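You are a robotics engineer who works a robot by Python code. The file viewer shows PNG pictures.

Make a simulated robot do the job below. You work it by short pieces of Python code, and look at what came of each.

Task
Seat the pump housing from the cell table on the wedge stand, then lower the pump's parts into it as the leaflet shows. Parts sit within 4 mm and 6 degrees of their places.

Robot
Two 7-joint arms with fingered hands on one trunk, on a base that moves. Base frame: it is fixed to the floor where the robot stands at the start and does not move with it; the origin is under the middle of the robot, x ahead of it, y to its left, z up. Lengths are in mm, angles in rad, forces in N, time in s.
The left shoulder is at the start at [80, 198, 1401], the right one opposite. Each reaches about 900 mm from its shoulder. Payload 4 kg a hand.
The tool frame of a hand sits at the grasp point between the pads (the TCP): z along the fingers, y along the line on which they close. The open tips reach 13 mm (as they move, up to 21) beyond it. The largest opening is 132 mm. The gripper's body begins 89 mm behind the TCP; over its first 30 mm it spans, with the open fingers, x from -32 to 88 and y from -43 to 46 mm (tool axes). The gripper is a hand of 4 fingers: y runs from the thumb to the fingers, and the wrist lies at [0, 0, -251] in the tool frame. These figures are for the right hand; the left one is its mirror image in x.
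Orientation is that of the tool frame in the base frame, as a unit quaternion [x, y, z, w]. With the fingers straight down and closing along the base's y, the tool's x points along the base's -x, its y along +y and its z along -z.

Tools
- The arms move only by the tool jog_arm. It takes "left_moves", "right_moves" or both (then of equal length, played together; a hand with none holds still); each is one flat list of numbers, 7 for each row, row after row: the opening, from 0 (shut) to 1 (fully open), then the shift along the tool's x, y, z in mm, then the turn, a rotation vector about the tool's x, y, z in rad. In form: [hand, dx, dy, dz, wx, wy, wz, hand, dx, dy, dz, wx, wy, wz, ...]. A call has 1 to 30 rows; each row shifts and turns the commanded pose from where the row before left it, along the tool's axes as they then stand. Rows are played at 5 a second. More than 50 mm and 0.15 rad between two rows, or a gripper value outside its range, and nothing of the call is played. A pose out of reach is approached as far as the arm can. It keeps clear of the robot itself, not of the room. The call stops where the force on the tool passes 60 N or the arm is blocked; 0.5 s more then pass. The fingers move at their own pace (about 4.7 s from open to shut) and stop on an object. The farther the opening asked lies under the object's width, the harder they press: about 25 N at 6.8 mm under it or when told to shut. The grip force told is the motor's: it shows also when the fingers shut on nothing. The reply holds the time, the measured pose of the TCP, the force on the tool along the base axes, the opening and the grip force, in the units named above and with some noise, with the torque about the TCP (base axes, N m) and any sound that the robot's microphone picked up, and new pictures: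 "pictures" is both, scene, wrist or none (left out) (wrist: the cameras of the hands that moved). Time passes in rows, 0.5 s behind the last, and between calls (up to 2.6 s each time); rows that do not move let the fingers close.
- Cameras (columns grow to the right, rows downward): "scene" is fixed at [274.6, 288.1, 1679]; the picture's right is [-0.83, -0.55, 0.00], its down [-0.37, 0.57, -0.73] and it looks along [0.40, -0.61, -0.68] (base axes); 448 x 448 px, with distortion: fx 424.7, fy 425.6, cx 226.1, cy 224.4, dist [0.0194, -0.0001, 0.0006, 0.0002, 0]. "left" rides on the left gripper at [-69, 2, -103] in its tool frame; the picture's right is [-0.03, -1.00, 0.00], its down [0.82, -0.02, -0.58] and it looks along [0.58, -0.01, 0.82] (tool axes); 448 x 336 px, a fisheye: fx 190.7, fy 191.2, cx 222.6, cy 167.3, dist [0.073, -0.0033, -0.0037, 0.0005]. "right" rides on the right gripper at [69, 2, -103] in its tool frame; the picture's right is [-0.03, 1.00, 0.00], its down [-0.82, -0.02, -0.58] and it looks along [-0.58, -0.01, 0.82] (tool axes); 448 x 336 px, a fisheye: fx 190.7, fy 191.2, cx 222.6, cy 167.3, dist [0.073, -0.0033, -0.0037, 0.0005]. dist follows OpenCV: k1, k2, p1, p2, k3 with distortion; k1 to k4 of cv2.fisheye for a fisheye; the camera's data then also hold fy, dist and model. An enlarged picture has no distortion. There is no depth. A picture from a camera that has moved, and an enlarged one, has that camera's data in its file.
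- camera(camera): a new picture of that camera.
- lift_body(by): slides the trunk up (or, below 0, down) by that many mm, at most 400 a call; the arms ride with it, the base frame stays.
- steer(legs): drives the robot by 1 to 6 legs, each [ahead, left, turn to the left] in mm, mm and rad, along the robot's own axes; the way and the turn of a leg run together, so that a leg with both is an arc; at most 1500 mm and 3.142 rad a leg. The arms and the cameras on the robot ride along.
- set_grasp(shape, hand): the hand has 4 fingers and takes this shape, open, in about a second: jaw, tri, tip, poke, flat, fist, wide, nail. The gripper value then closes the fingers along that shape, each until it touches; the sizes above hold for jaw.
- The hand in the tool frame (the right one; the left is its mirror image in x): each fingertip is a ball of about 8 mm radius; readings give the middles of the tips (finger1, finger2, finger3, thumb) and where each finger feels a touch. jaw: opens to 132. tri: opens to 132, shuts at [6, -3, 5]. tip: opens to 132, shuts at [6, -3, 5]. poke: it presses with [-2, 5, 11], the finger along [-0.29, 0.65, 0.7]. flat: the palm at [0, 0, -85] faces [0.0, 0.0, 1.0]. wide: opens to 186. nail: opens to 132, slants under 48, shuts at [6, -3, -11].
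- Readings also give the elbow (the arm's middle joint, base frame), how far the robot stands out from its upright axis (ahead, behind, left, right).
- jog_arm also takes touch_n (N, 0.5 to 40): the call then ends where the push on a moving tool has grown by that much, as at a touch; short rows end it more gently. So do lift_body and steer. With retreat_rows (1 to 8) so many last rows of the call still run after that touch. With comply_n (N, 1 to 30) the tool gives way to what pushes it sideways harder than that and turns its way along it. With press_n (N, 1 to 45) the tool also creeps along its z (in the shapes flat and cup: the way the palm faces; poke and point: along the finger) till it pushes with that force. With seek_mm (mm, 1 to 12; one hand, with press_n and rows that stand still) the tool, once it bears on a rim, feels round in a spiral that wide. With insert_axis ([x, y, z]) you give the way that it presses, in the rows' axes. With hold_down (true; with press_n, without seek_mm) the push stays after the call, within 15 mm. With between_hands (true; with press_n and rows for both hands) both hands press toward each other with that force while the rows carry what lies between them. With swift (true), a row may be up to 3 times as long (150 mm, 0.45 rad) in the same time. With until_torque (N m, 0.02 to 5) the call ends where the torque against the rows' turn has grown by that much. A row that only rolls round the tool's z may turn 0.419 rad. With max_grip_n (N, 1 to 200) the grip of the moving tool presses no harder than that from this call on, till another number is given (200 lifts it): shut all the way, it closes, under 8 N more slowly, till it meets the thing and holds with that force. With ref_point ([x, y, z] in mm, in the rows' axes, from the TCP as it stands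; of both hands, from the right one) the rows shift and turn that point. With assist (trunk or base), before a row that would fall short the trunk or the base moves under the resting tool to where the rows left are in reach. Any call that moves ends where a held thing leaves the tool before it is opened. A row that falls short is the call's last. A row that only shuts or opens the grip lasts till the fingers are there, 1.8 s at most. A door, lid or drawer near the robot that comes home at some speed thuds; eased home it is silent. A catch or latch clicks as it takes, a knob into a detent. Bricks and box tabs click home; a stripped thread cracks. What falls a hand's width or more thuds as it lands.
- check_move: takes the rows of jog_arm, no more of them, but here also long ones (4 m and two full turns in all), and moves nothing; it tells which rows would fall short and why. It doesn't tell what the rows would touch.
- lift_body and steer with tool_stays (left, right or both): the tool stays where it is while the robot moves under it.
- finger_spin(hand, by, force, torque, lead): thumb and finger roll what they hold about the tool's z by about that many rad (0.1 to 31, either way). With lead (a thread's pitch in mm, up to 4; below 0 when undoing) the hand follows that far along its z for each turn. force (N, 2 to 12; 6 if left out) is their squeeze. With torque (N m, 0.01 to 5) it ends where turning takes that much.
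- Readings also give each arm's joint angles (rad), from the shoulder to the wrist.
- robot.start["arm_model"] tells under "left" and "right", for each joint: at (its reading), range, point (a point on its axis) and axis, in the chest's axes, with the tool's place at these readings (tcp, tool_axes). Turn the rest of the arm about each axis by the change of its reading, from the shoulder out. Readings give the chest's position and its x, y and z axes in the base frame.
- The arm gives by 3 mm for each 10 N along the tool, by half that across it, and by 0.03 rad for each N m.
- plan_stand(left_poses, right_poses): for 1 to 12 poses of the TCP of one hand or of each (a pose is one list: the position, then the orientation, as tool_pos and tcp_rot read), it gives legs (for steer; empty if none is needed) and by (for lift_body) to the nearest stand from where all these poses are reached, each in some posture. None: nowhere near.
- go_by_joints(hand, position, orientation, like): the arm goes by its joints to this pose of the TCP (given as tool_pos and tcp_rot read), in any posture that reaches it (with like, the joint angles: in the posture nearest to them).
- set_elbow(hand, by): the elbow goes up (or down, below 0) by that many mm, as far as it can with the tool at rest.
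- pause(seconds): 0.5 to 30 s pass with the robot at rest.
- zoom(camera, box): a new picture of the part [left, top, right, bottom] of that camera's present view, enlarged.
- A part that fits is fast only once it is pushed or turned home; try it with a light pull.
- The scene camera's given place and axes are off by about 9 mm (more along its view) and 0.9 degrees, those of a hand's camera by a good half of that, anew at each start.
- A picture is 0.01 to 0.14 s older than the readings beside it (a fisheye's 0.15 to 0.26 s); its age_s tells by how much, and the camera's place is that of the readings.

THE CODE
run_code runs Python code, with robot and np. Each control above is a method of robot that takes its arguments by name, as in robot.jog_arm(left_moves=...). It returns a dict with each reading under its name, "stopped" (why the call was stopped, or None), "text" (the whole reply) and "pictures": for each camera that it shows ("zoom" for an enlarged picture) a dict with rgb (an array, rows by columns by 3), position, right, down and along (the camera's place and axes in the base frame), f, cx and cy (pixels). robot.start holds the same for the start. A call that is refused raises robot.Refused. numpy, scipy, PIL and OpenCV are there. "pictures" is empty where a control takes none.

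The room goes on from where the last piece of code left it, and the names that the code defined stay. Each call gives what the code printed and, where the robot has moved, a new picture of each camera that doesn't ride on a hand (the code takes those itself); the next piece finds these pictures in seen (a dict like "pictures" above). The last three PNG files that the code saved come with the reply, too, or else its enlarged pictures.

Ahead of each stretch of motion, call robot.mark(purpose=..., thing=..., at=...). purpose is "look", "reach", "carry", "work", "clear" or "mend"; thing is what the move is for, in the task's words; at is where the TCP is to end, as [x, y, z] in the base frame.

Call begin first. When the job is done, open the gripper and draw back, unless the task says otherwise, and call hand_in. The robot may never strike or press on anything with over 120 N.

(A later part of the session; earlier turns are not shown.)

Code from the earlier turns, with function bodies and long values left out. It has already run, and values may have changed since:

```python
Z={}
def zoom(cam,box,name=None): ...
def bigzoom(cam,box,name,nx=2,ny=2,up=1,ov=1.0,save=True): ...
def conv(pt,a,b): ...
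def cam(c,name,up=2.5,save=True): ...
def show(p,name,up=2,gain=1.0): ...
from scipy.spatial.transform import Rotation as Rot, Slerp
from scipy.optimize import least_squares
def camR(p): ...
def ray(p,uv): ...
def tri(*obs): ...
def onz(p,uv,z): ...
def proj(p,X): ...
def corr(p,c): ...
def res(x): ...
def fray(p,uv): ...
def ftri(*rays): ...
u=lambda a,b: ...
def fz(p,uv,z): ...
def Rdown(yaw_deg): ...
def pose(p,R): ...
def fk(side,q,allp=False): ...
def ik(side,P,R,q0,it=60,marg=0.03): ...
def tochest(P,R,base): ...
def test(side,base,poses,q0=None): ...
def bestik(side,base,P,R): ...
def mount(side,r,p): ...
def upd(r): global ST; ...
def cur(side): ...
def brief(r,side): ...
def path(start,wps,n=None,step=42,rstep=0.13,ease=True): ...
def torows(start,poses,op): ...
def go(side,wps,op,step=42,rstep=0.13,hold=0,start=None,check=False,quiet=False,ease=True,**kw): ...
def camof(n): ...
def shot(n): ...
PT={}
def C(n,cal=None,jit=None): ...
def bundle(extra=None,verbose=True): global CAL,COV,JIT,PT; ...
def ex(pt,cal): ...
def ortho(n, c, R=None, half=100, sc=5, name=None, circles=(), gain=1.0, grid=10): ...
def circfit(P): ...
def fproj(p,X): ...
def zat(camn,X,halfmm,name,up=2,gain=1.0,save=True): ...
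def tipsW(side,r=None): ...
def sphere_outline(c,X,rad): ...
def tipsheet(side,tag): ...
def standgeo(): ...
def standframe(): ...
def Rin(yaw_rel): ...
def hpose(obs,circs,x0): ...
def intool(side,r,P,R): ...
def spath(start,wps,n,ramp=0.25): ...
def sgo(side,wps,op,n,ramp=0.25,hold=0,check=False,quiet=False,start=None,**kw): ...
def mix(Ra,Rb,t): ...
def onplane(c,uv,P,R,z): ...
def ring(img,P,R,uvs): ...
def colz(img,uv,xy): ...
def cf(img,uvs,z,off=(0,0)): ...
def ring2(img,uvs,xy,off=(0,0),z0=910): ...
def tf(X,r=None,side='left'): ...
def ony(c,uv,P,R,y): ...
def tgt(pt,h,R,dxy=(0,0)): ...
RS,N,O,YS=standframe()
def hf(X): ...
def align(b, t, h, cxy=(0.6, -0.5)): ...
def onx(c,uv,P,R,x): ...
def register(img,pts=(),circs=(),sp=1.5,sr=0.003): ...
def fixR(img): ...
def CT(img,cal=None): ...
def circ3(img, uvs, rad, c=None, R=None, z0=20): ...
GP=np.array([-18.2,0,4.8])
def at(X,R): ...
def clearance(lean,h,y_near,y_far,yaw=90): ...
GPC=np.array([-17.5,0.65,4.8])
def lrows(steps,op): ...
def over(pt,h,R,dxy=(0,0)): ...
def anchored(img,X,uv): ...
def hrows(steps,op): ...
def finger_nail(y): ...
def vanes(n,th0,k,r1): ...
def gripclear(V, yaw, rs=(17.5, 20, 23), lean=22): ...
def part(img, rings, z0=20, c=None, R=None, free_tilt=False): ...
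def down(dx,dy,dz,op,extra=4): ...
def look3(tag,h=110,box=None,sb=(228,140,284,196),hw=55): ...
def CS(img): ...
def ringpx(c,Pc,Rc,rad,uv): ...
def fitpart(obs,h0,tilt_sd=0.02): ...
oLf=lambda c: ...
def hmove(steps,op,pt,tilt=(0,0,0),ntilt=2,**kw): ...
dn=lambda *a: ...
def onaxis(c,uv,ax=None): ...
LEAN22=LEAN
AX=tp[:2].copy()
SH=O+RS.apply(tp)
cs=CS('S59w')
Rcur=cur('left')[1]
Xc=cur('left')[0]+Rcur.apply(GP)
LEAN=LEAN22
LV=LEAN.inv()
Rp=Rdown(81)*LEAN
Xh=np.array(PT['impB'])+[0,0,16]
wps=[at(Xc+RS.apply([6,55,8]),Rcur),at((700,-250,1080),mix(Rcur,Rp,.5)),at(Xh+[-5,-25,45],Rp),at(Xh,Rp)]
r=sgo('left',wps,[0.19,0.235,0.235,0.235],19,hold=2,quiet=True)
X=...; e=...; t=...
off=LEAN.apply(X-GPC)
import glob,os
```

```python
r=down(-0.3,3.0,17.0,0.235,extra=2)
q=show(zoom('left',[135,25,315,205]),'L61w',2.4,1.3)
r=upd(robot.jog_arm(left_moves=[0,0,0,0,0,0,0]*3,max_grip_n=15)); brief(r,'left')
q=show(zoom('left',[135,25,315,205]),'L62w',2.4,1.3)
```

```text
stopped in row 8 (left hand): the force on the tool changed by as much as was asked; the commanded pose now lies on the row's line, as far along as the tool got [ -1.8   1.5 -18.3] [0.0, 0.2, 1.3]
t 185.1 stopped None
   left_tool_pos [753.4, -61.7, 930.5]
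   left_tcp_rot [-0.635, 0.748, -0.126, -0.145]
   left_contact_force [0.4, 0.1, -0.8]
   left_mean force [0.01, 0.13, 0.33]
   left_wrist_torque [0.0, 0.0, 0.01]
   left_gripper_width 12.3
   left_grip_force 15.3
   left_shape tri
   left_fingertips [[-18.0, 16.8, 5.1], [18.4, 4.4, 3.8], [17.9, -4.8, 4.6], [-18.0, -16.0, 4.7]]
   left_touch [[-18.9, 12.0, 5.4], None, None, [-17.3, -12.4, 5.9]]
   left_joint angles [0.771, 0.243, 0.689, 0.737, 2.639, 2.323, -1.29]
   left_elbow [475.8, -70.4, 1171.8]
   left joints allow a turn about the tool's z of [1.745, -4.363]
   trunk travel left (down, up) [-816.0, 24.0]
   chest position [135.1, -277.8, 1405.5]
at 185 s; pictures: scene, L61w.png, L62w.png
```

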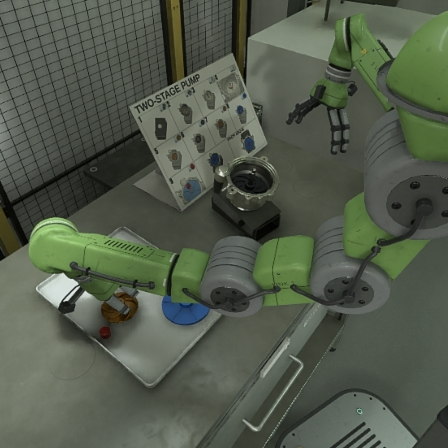

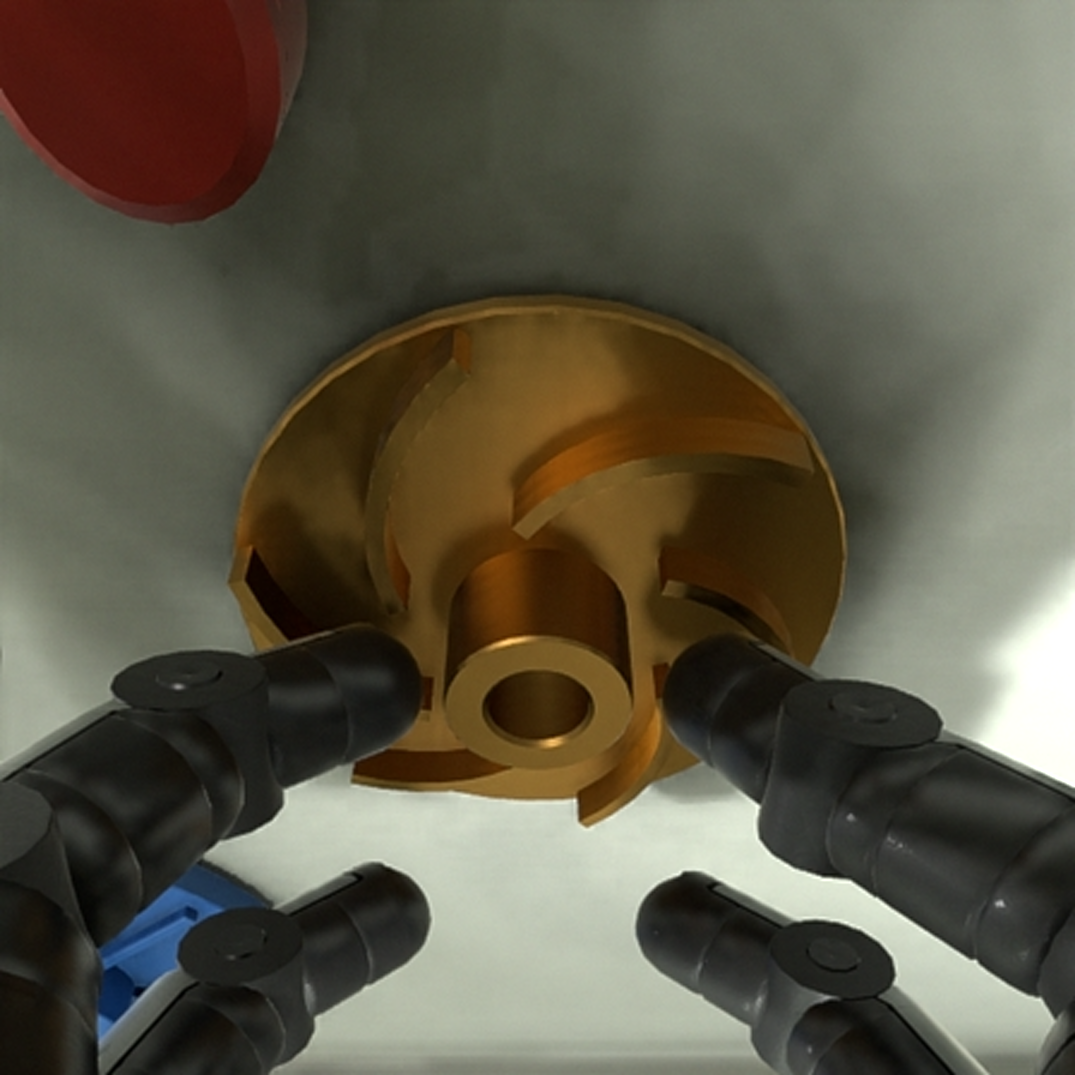

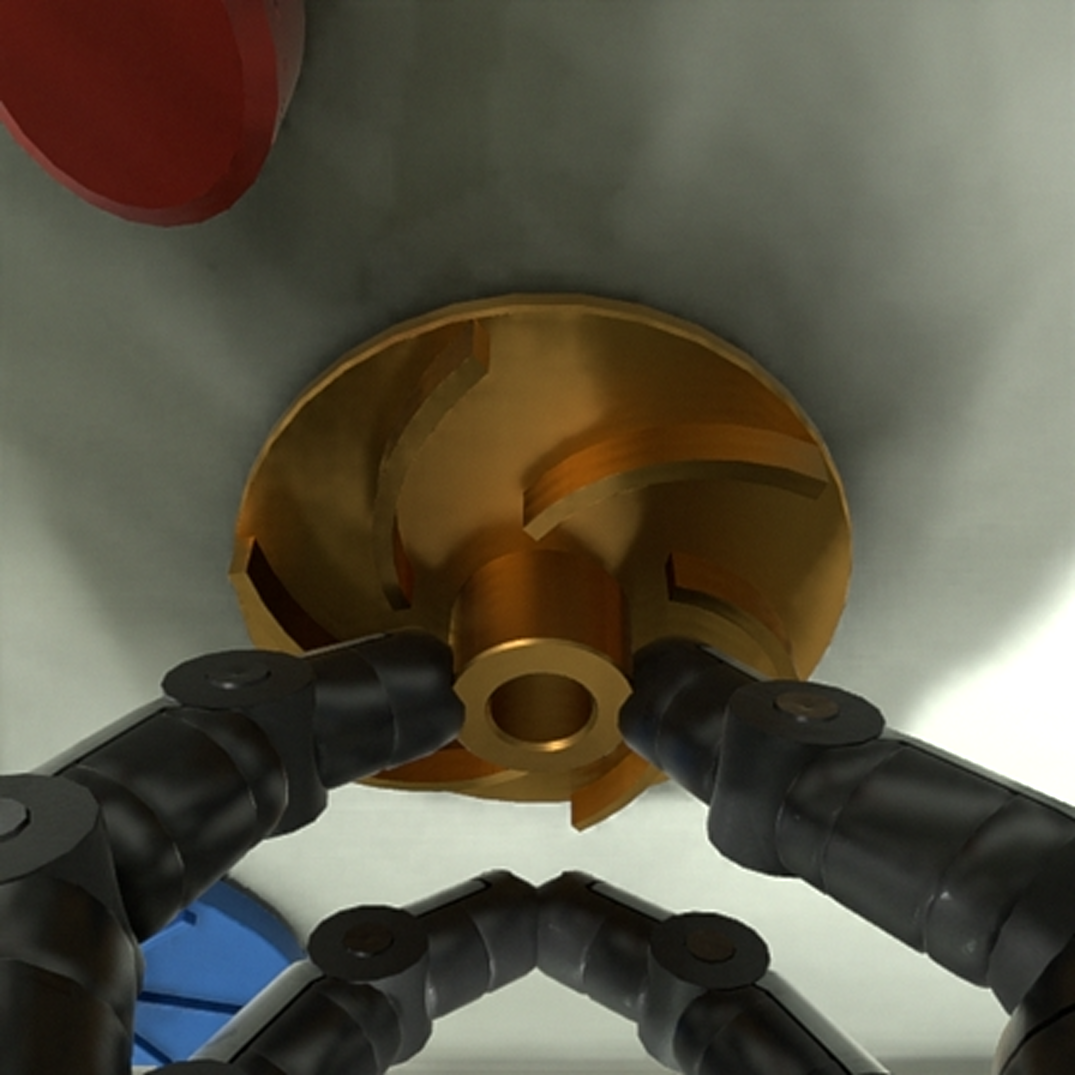

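```python
X,t,e=part('L62w',[(11.95,0,[(455,685),(541,639),(629,682),(541,772),(478,658),(605,659),(475,750),(607,753)]),(6.3,0,[(486,711),(542,673),(598,714),(541,752)]),
 (39.9,15.8,[(238,525),(290,415),(400,335),(545,304),(680,329),(790,410),(851,560),(825,650),(540,802),(248,640)])],z0=5)
off=LEAN.apply(X-GPC); print(X,t,e,off)
c=CT('L62w'); ph=[]
for uv in [(529,534),(399,608),(673,595)]:
    v=onplane(c,uv,X,LV,8); w=Rdown(0).apply(v); ph.append(np.degrees(np.arctan2(w[1],w[0]))); print(np.hypot(*v[:2]),ph[-1]%60)
ph=np.degrees(np.angle(np.mean(np.exp(1j*np.radians(ph)*6)))/6); yaw=(30-ph-60)%60+60; print(ph,yaw)
assert 78<yaw<90 and np.abs(off[:2]).max()<1.5 and off[2]<-1
HT=GP+LV.apply(off); Rh1=Rin(yaw)*LEAN
R0=cur('left')[1]; X0=cur('left')[0]+R0.apply(GP)
wps=[at(X0+[-1,-4,30],R0),at((740,-100,1015),mix(R0,Rh1,.2)),at((690,-300,1100),mix(R0,Rh1,.8)),over(HT,146,Rh1,(3,55)),over(HT,138,Rh1,(-0.3,0.8))]
robot.mark(purpose='carry',thing='second impeller',at=[float(x) for x in over(HT,78,Rh1)[0]])
r=sgo('left',wps,0,22,ramp=0.3,hold=2)
print(hf(cur('left')[0]+cur('left')[1].apply(HT)))
look3(63,h=115)
```

```text
[-17.01   1.05   1.33] [-0.13 -0.05] 1.33 [-0.84  0.4  -3.4 ]
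20.110901958792343 6.118947134678876
19.725619512324673 2.6997353948939917
19.370694564186593 8.494065282648272
5.776362294029441 84.22363770597056
t 190.7 stopped None
   left_tool_pos [634.4, -450.9, 1110.5]
   left_tcp_rot [-0.529, 0.822, -0.191, -0.087]
   left_contact_force [0.3, 0.3, -1.6]
   left_mean force [-0.08, 0.15, -1.81]
   left_wrist_torque [-0.04, 0.0, -0.02]
   left_gripper_width 12.3
   left_grip_force 15.1
   left_shape tri
   left_fingertips [[-18.0, 16.8, 5.1], [18.4, 4.4, 3.8], [17.9, -4.8, 4.6], [-18.0, -16.0, 4.7]]
   left_touch [[-18.6, 11.8, 4.6], None, None, [-18.0, -11.0, 5.5]]
   left_joint angles [-0.143, -0.119, 1.044, 1.347, 2.438, 2.571, -0.71]
   left_elbow [400.3, -206.2, 1168.7]
   left joints allow a turn about the tool's z of [2.443, -3.84]
   trunk travel left (down, up) [-816.0, 24.0]
   chest position [135.1, -279.9, 1410.1]
[ -2.17   0.51 138.62]
at 191 s; pictures: scene, L63w.png, S63w.png, R12_63.png
```

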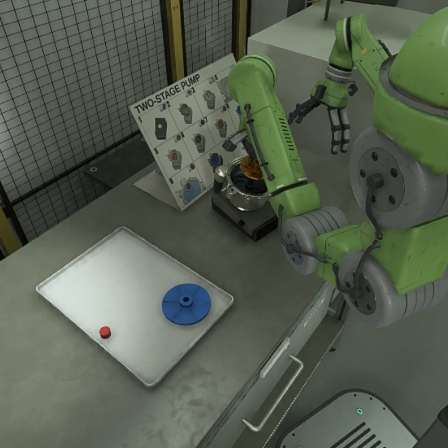

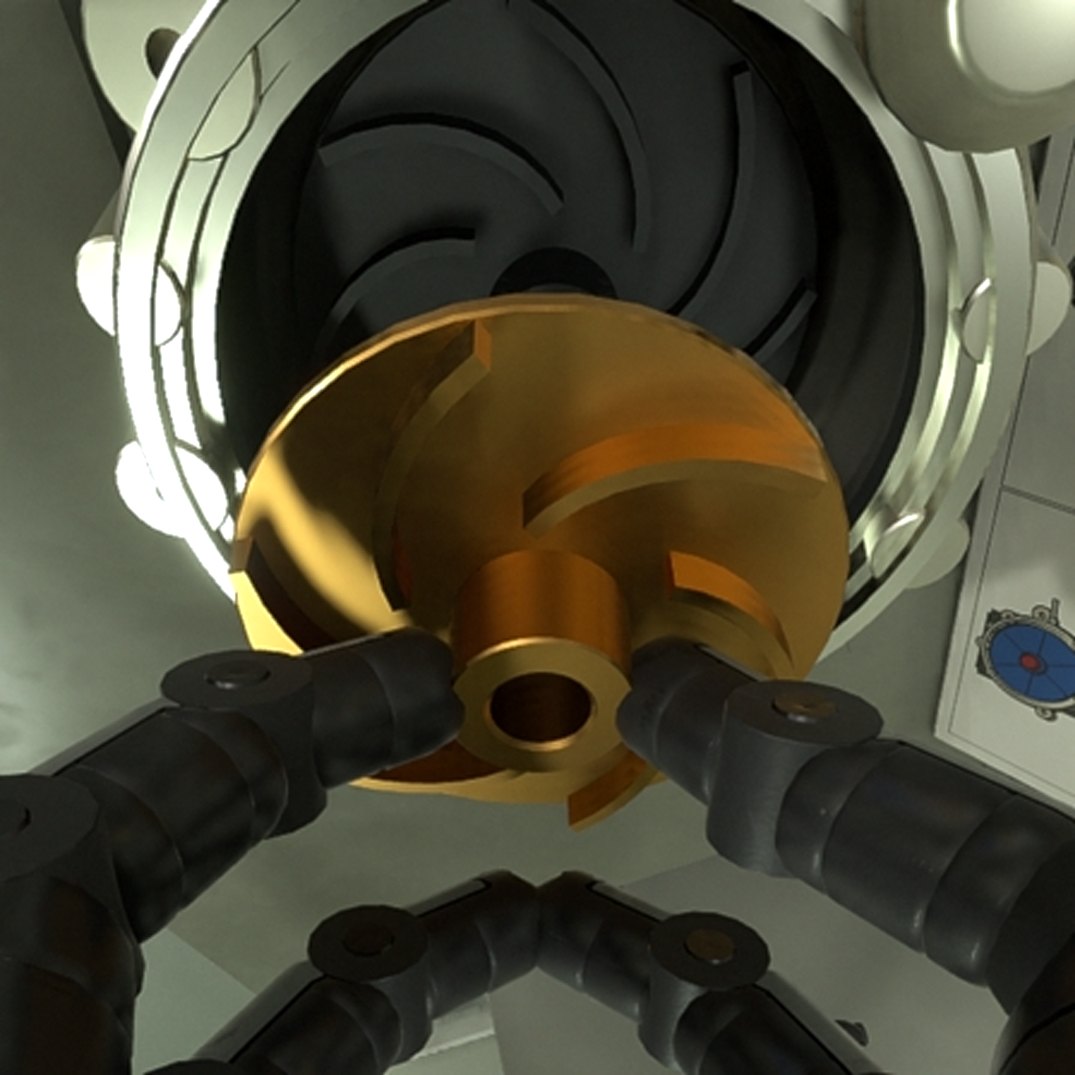

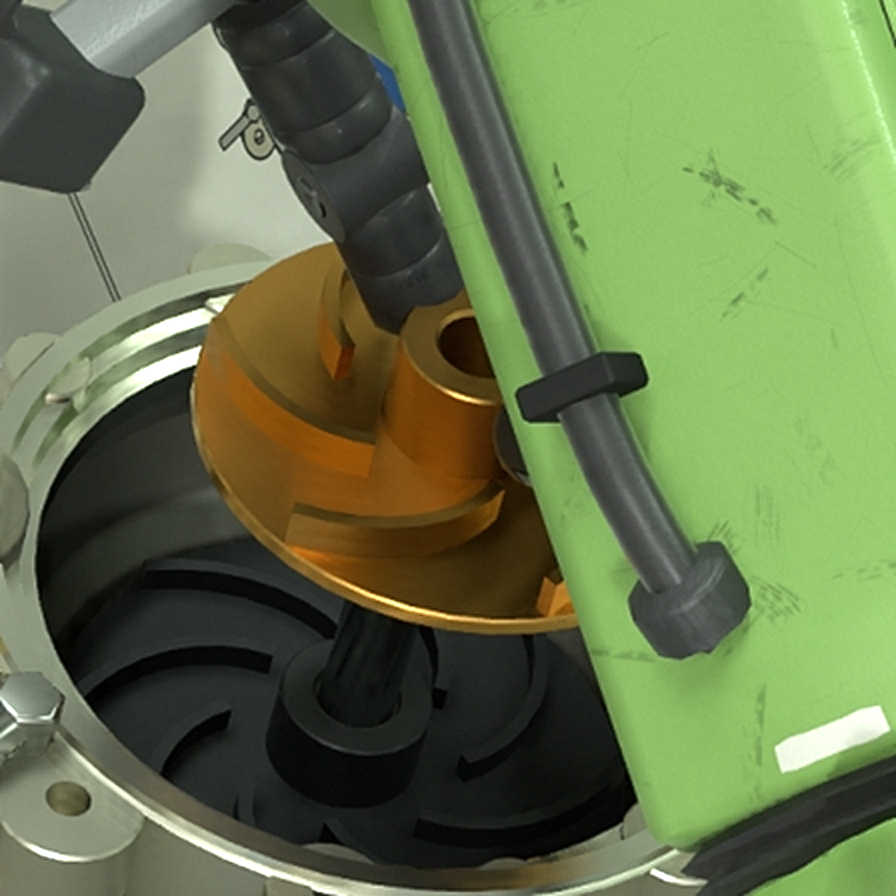

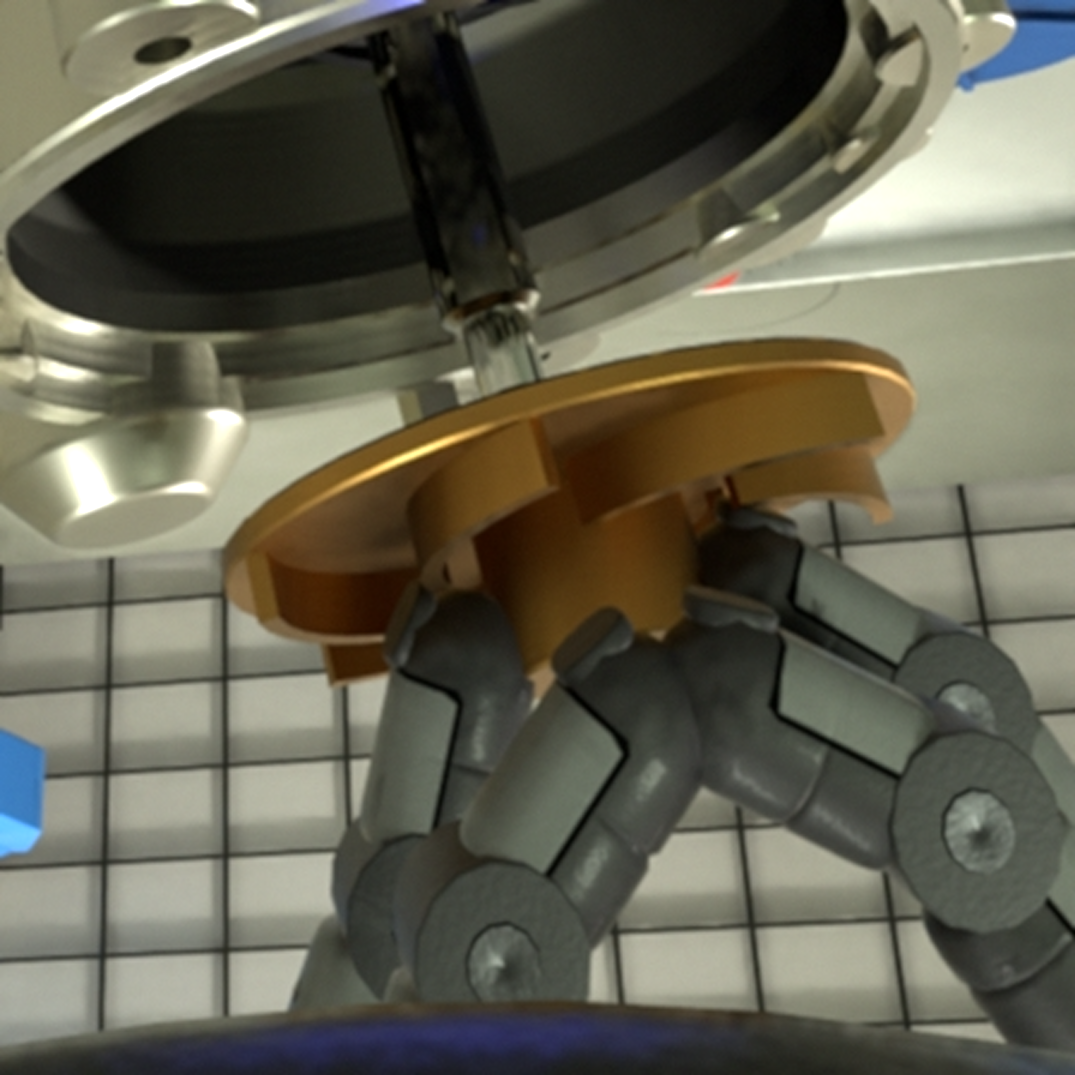

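```python
cs=CS('S63w'); cr=anchored('R12_63',SH,(491,309))
obs=[(cs,6.3,0,[(438,343),(450,322),(452,366),(485,378)]),(cs,11.95,0,[(401,338),(415,371),(450,396),(490,405),(415,311)]),
(cs,39.9,15.8,[(194,400),(205,335),(250,280),(320,246),(215,468),(280,545),(370,598),(470,622),(560,620)]),
(cr,39.9,15.8,[(228,585),(300,517),(400,465),(600,396),(800,362),(880,372),(914,402)]),(cr,39.9,19,[(224,558),(300,482),(400,431),(600,365),(800,338),(880,350)])]
x=fitpart(obs,137)
print('bottom',x[:3]-Rot.from_rotvec([x[3],x[4],0]).apply([0,0,19]),'AX',AX)
print('hub',onaxis(cs,np.array([357,693])))
```

```text
top [ -2.89  -0.91 136.23] tilt [-0.39  0.79] sd [0.09 0.15 0.11] rms 1.98
bottom [ -3.15  -1.04 117.23] AX [-0.23  0.64]
hub (np.float64(58.0), array([-0.84, -0.25]))
at 191 s; pictures: none, as the robot has not moved
```

```python
r=hmove([(1.9,1.1,-2),(1.0,.6,-3),(0,0,-4),(0,0,-4),(0,0,-4),(0,0,-2),(0,0,-2),(0,0,-3)]+dn(5,5,5,5,5,4,3,2,1,1,1,1,1)+[(0,0,0)],0,HT,tilt=(0.3,-0.5,0),touch_n=2.5)
look3(64,h=90)
```

```text
stopped in row 12 (left hand): the force on the tool changed by as much as was asked; the commanded pose now lies on the row's line, as far along as the tool got | moved [  3.48   0.83 -36.19] now [  1.31   1.34 102.43] F [-2.34  0.03 -2.64] grip 14.6 11.9 []
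at 194 s; pictures: scene, L64w.png, S64w.png, R12_64.png
```

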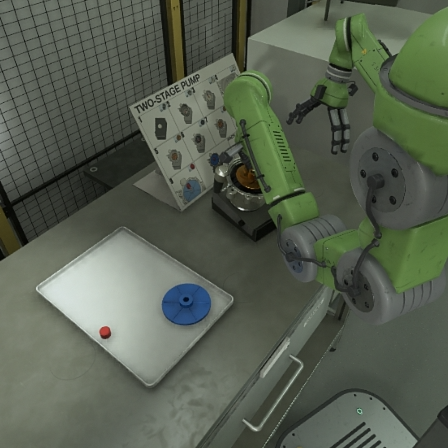

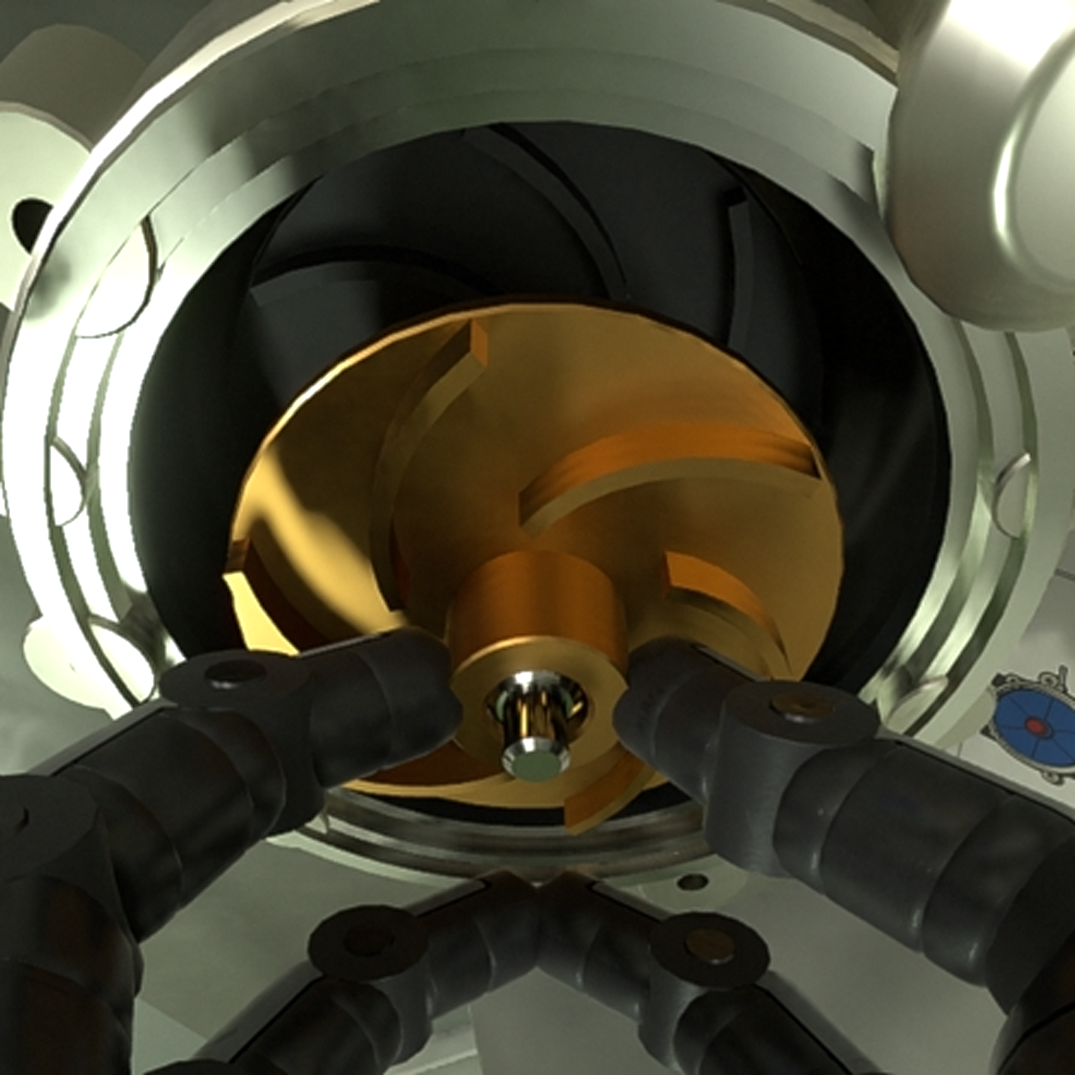

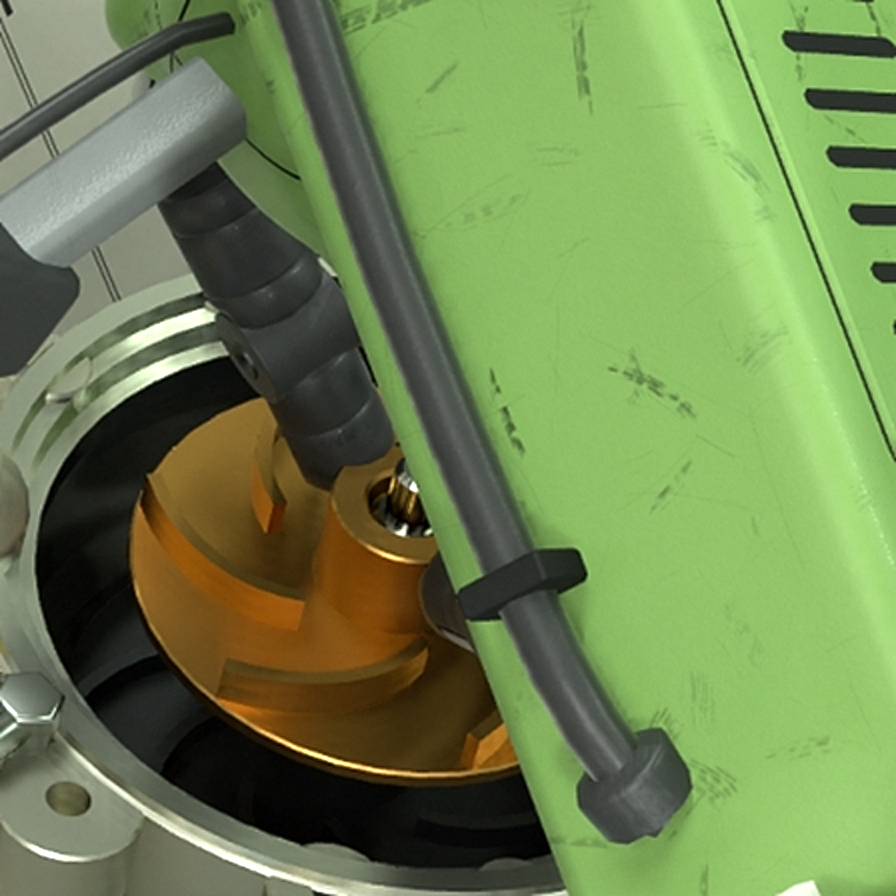

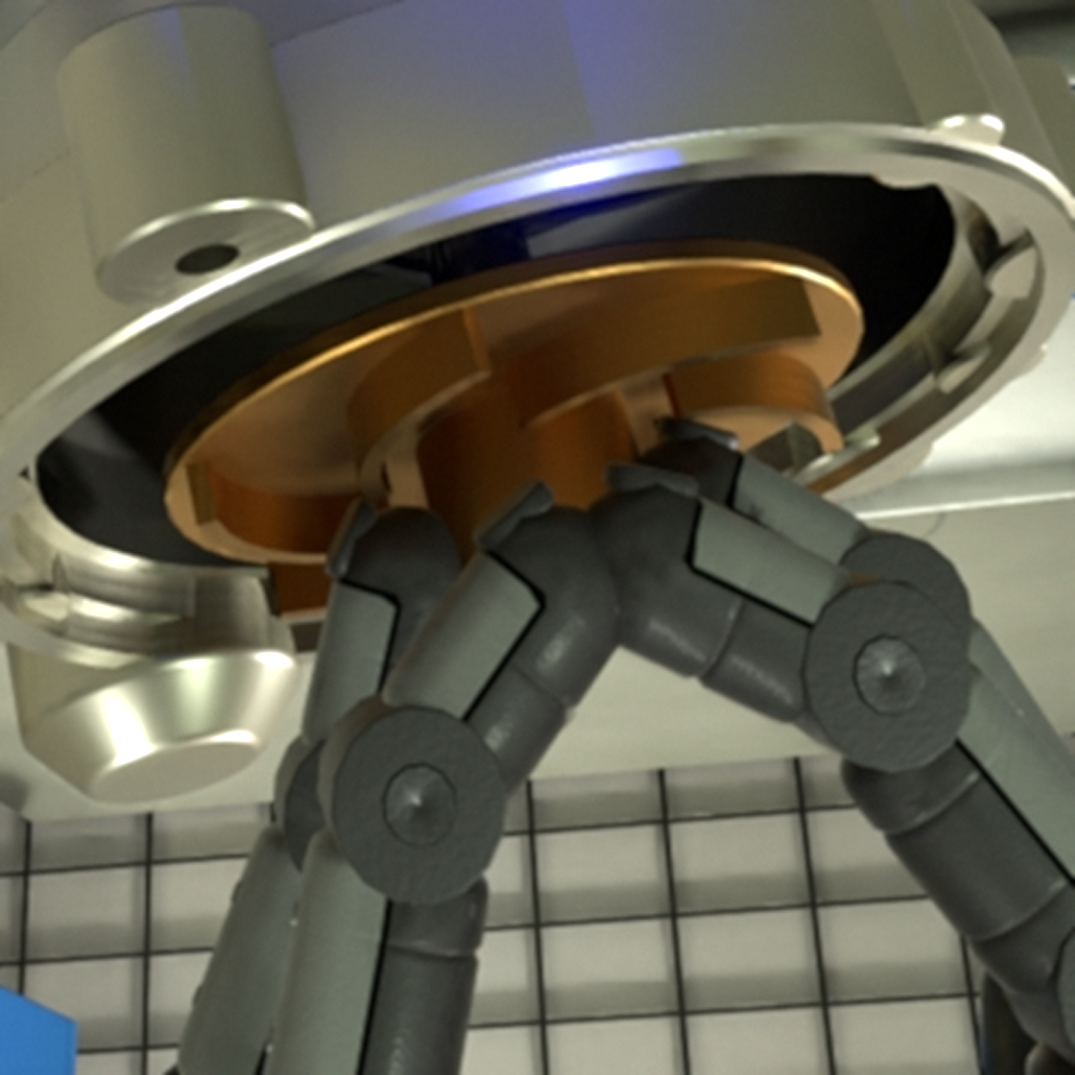

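```python
r=hmove([(-.5,0,-3),(-.3,0,-5),(0,0,-5),(0,0,-4),(0,0,-3)]+dn(1.5,1,1,1,1,1)+[(0,0,0)],0,HT,touch_n=4)
look3(65,h=90)
```

```text
stopped in row 12 (left hand): the force on the tool changed by as much as was asked; the commanded pose now lies on the row's line, as far along as the tool got | moved [ -0.42   1.42 -24.75] now [ 0.88  2.76 77.68] F [-1.16 -0.38 -0.86] grip 15.4 11.9 []
at 197 s; pictures: scene, L65w.png, S65w.png, R12_65.png
```

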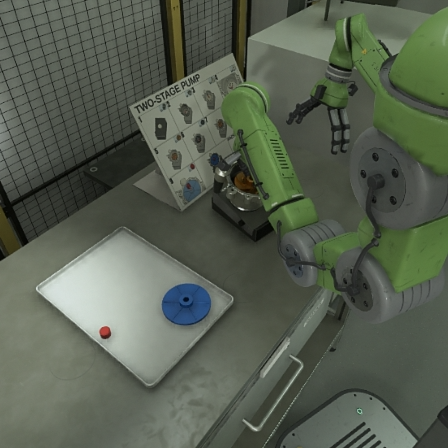

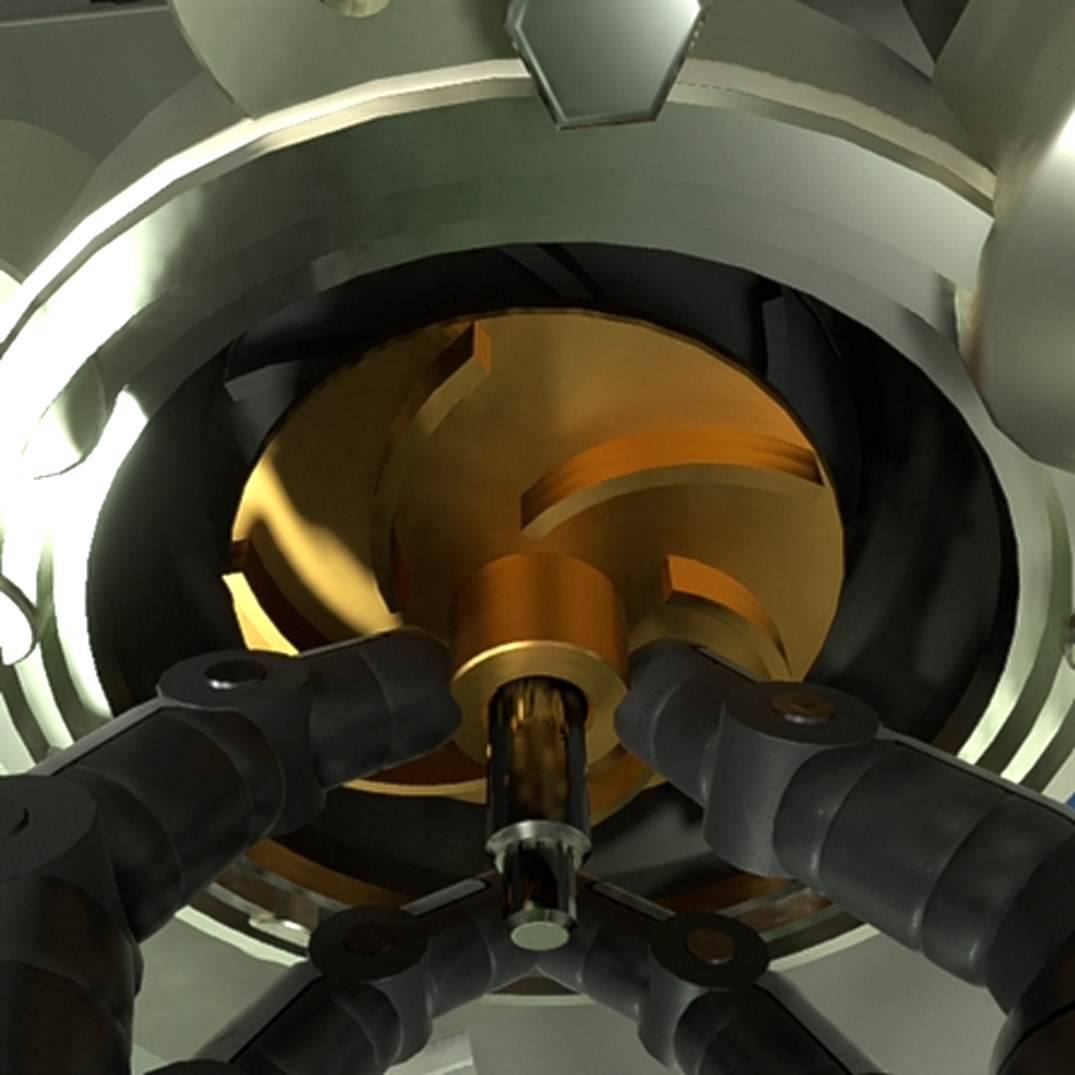

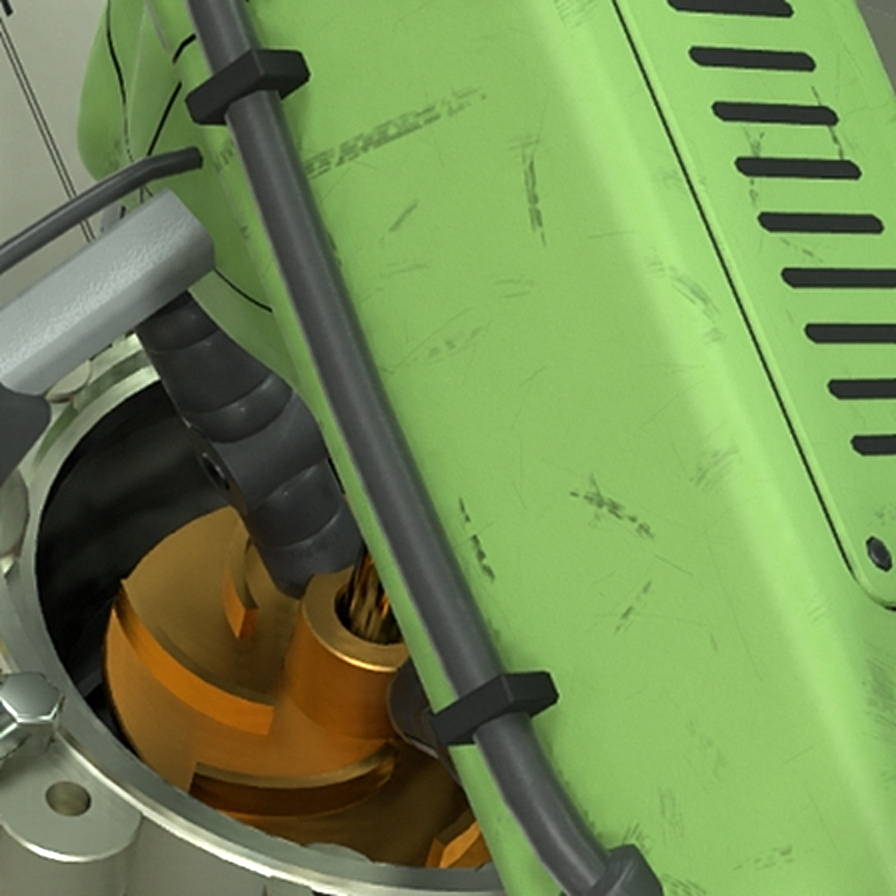

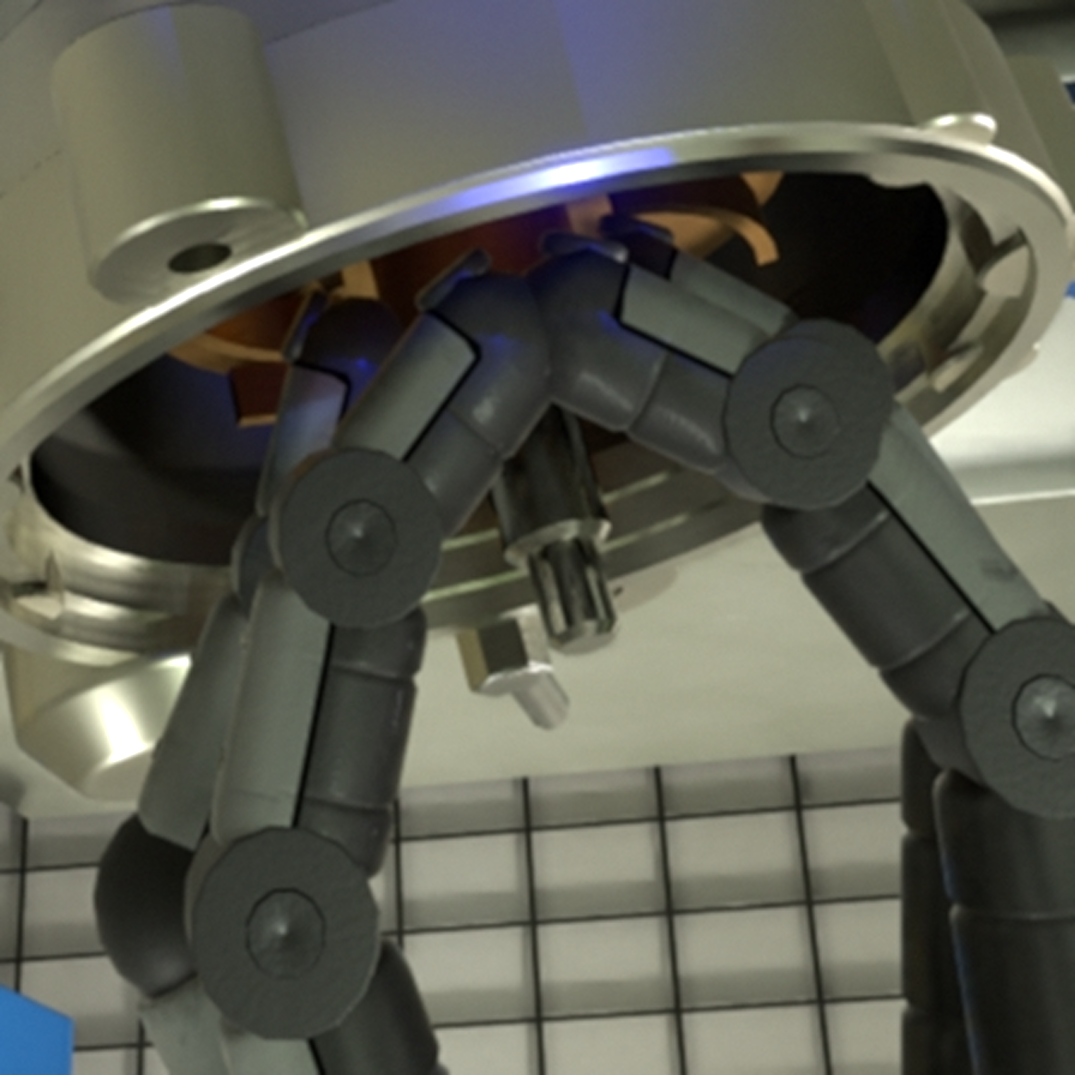

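```python
robot.mark(purpose='clear',thing='second impeller',at=[float(x) for x in cur('left')[0]+N*54])
r=hmove([(0,0,0)]*4+[(0,0,3),(0,0,8),(0,0,14),(0,0,16),(0,0,13)],0.22,HT)
look3(66,h=90)
Rcur=cur('left')[1]; Xc=cur('left')[0]+Rcur.apply(GP)
Rp=Rdown(91)*LEAN; Xh=np.array(PT['cover'])+[0,0,16]
wps=[at(Xc+RS.apply([3,55,10]),Rcur),at((650,-285,1065),mix(Rcur,Rp,.5)),at(Xh+[0,-22,45],Rp),at(Xh,Rp)]
if r['stopped'] is None and abs(r['left_contact_force'][2])<1:
    robot.mark(purpose='reach',thing='cover',at=[float(x) for x in at(np.array(PT['cover'])-[0,0,3],Rp)[0]])
    r=sgo('left',wps,[0.22,0.29,0.29,0.29],17,hold=2,quiet=True); print(r['stopped'],cur('left')[0]+cur('left')[1].apply(GP),r['left_gripper_width'])
    q=show(zoom('scene',[228,140,284,196]),'S67w',2,1.5)
    q=show(Z['L66w'],'L66x',2.4,1.3) if False else None
    import shutil; shutil.copy('L66w.png','L66c.png')
    q=show(zoom('left',[135,25,315,205]),'L67w',2.4,1.3)
```

```text
None | moved [ 1.08  0.18 53.81] now [  1.96   2.94 131.48] F [0.28 0.18 0.04] grip 0.0 30.3 []
None [ 634.86 -130.36  938.89] 38.2
at 204 s; pictures: scene, S67w.png, L66c.png, L67w.png
```

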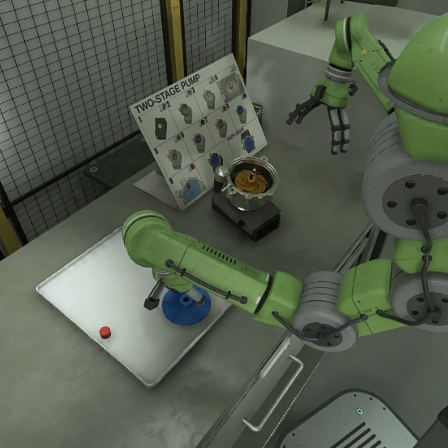

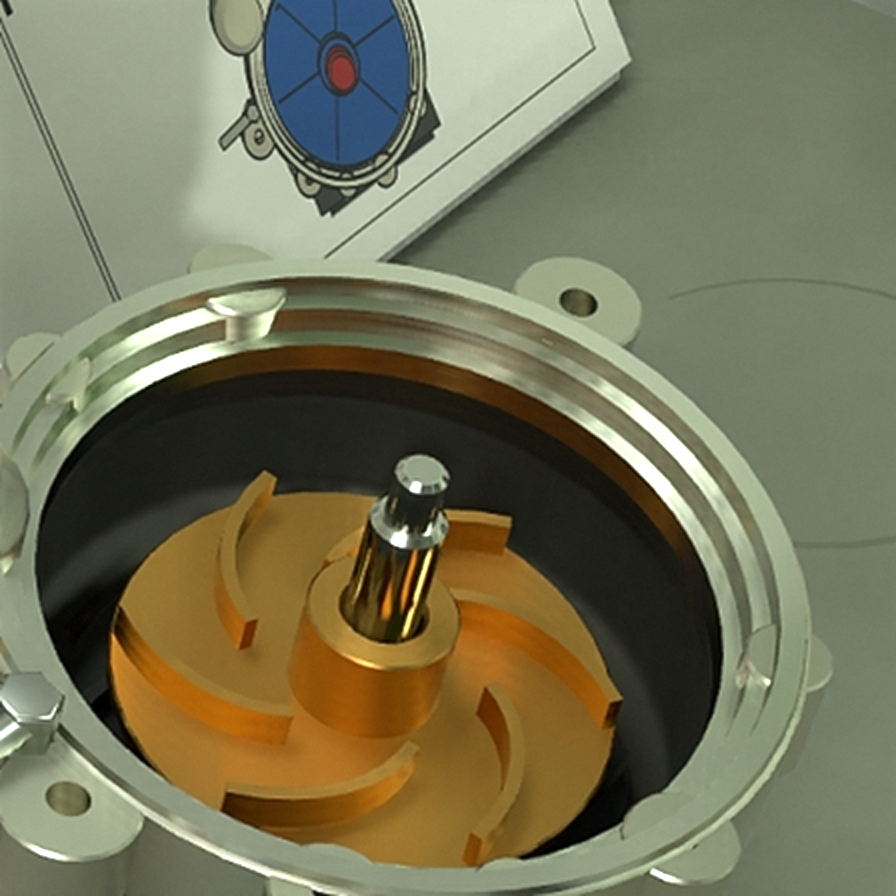

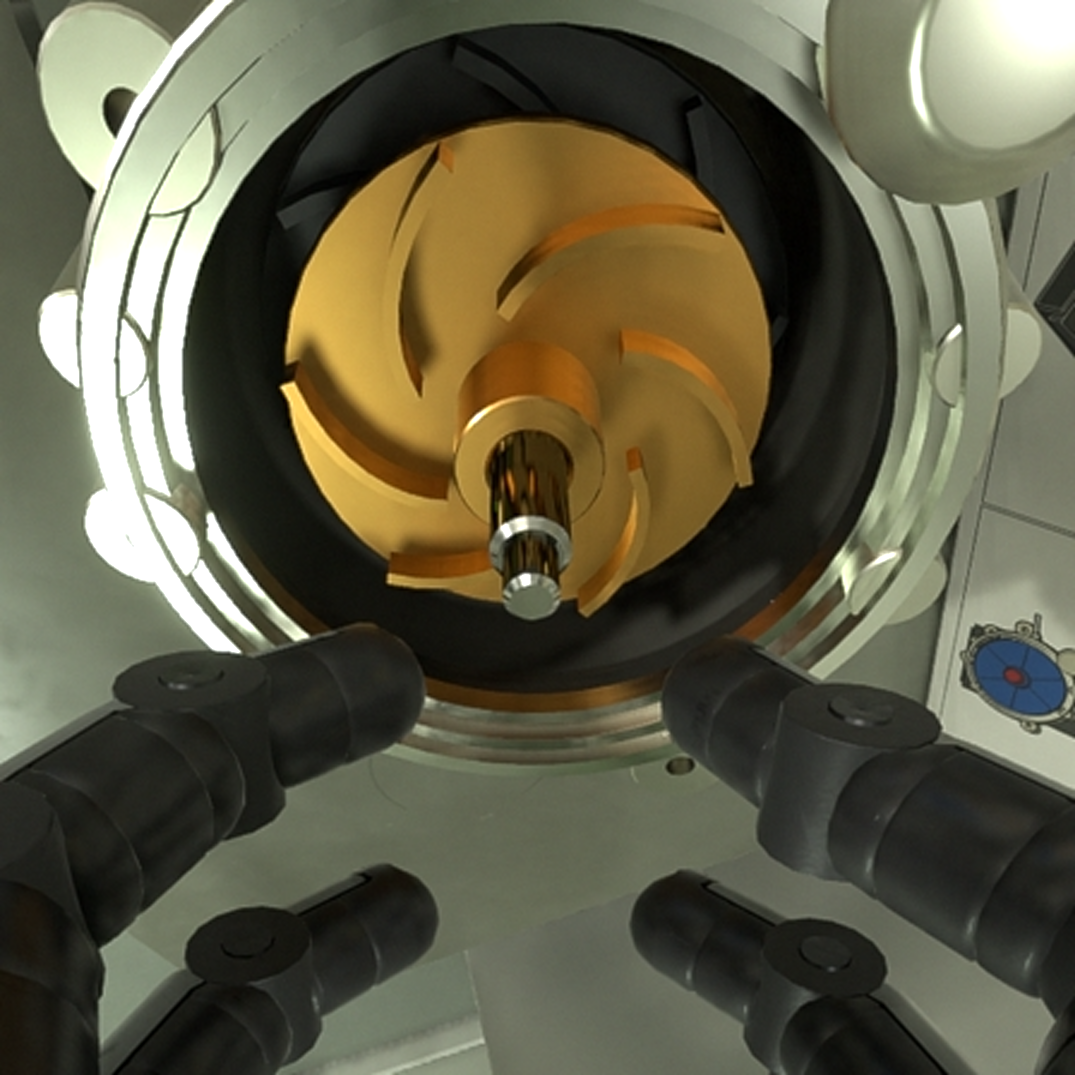

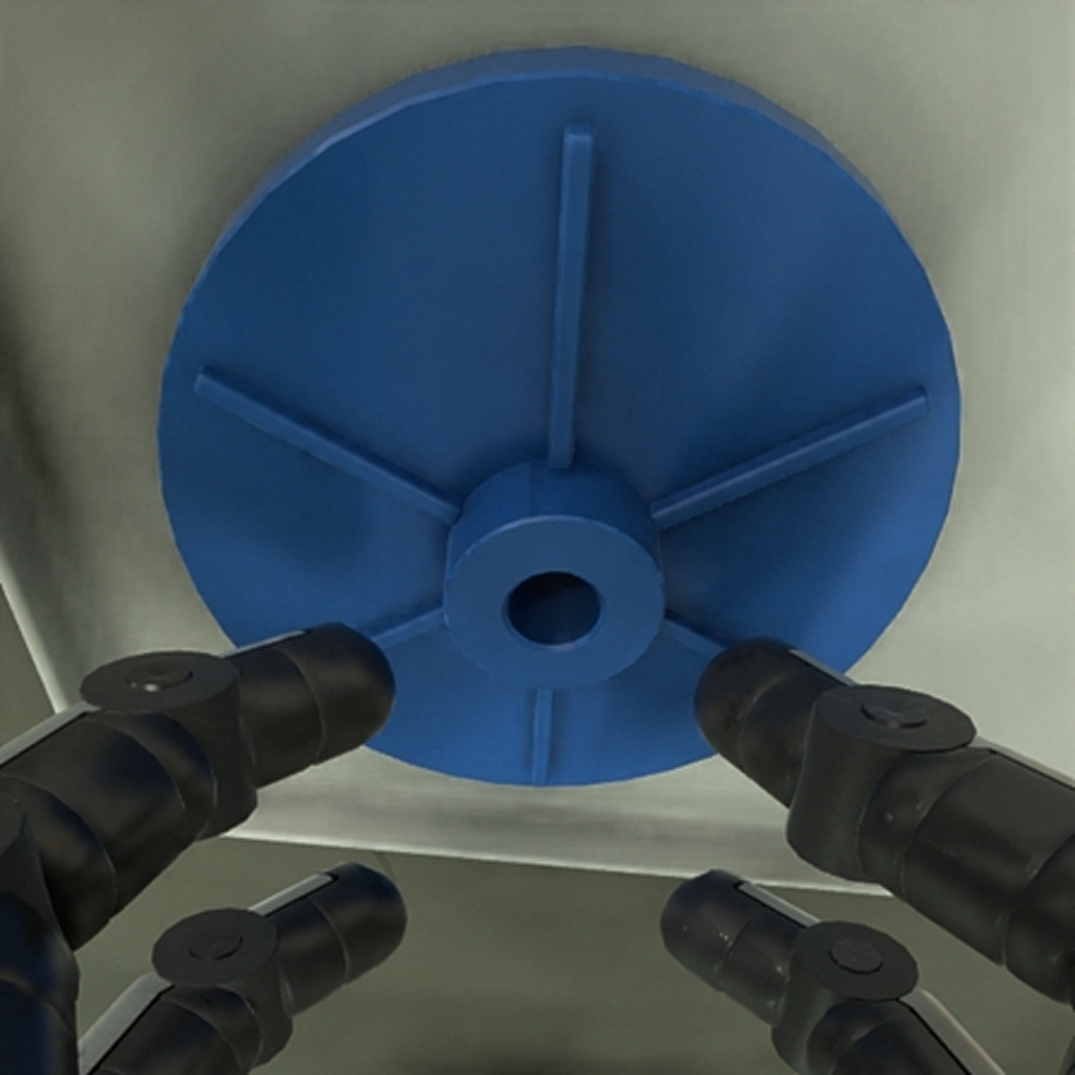

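```python
cs=CS('S67w'); print('impB hub',onaxis(cs,np.array([383,611])),'tip',onaxis(cs,np.array([424,470])))
c=CT('L67w')
hub=[(443,598),(553,516),(664,603),(553,688),(478,540),(630,543),(478,662),(628,666)]
hole=[(503,608),(554,571),(605,611),(554,651)]
disc=[(158,430),(200,280),(320,150),(450,88),(570,74),(700,97),(830,155),(925,285),(961,440),(930,560),(860,660),(680,765),(545,787),(400,760),(200,590)]
bot=[(570,46),(450,62),(700,68),(350,112)]
for dz in (13,15,17):
    def res(x):
        P=GPC+LV.apply([x[0],x[1],dz])
        return [np.linalg.norm(onplane(c,uv,P,LV,d)[:2])-rad for rad,d,uvs in[(x[2],0,hub),(x[3],0,hole),(x[4],x[5],disc),(x[4],x[6],bot)] for uv in uvs]
    s=least_squares(res,[0,0,15,6.5,54,12,20]); print(dz,s.x,np.abs(s.fun).max())
P=GPC+LV.apply([s.x[0],s.x[1],17])
for uv in [(578,135),(203,385),(920,405),(540,783)]:
    v=onplane(c,uv,P,LV,10); w=Rdown(0).apply(v); print(np.hypot(*v[:2]),np.degrees(np.arctan2(w[1],w[0]))%60)
```

```text
impB hub (np.float64(77.1), array([-2.43, -0.72])) tip (np.float64(108.5), array([-1.75, -0.52]))
13 [-2.59 -1.34 14.45  6.8  52.45 11.62 18.51] 0.45775931055719354
15 [-0.83 -1.46 14.76  6.94 53.57 11.87 18.9 ] 0.46755285045835393
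17 [ 0.92 -1.57 15.07  7.09 54.69 12.12 19.3 ] 0.47734638803078866
50.61408053726879 0.3893168897544025
50.31521255811841 0.4035199954308766
50.01964331621063 59.821523525228166
51.04940575959704 0.04659822820812565
at 204 s; pictures: none, as the robot has not moved
```

```python
r=down(0.4,-1.5,17.5,0.29,extra=3)
q=show(zoom('left',[135,25,315,205]),'L68w',2.4,1.3)
```

```text
stopped in row 7 (left hand): the force on the tool changed by as much as was asked; the commanded pose now lies on the row's line, as far along as the tool got [  2.1  -1.3 -15.7] [0.1, -0.3, 0.0]
at 205 s; pictures: scene, L68w.png
```

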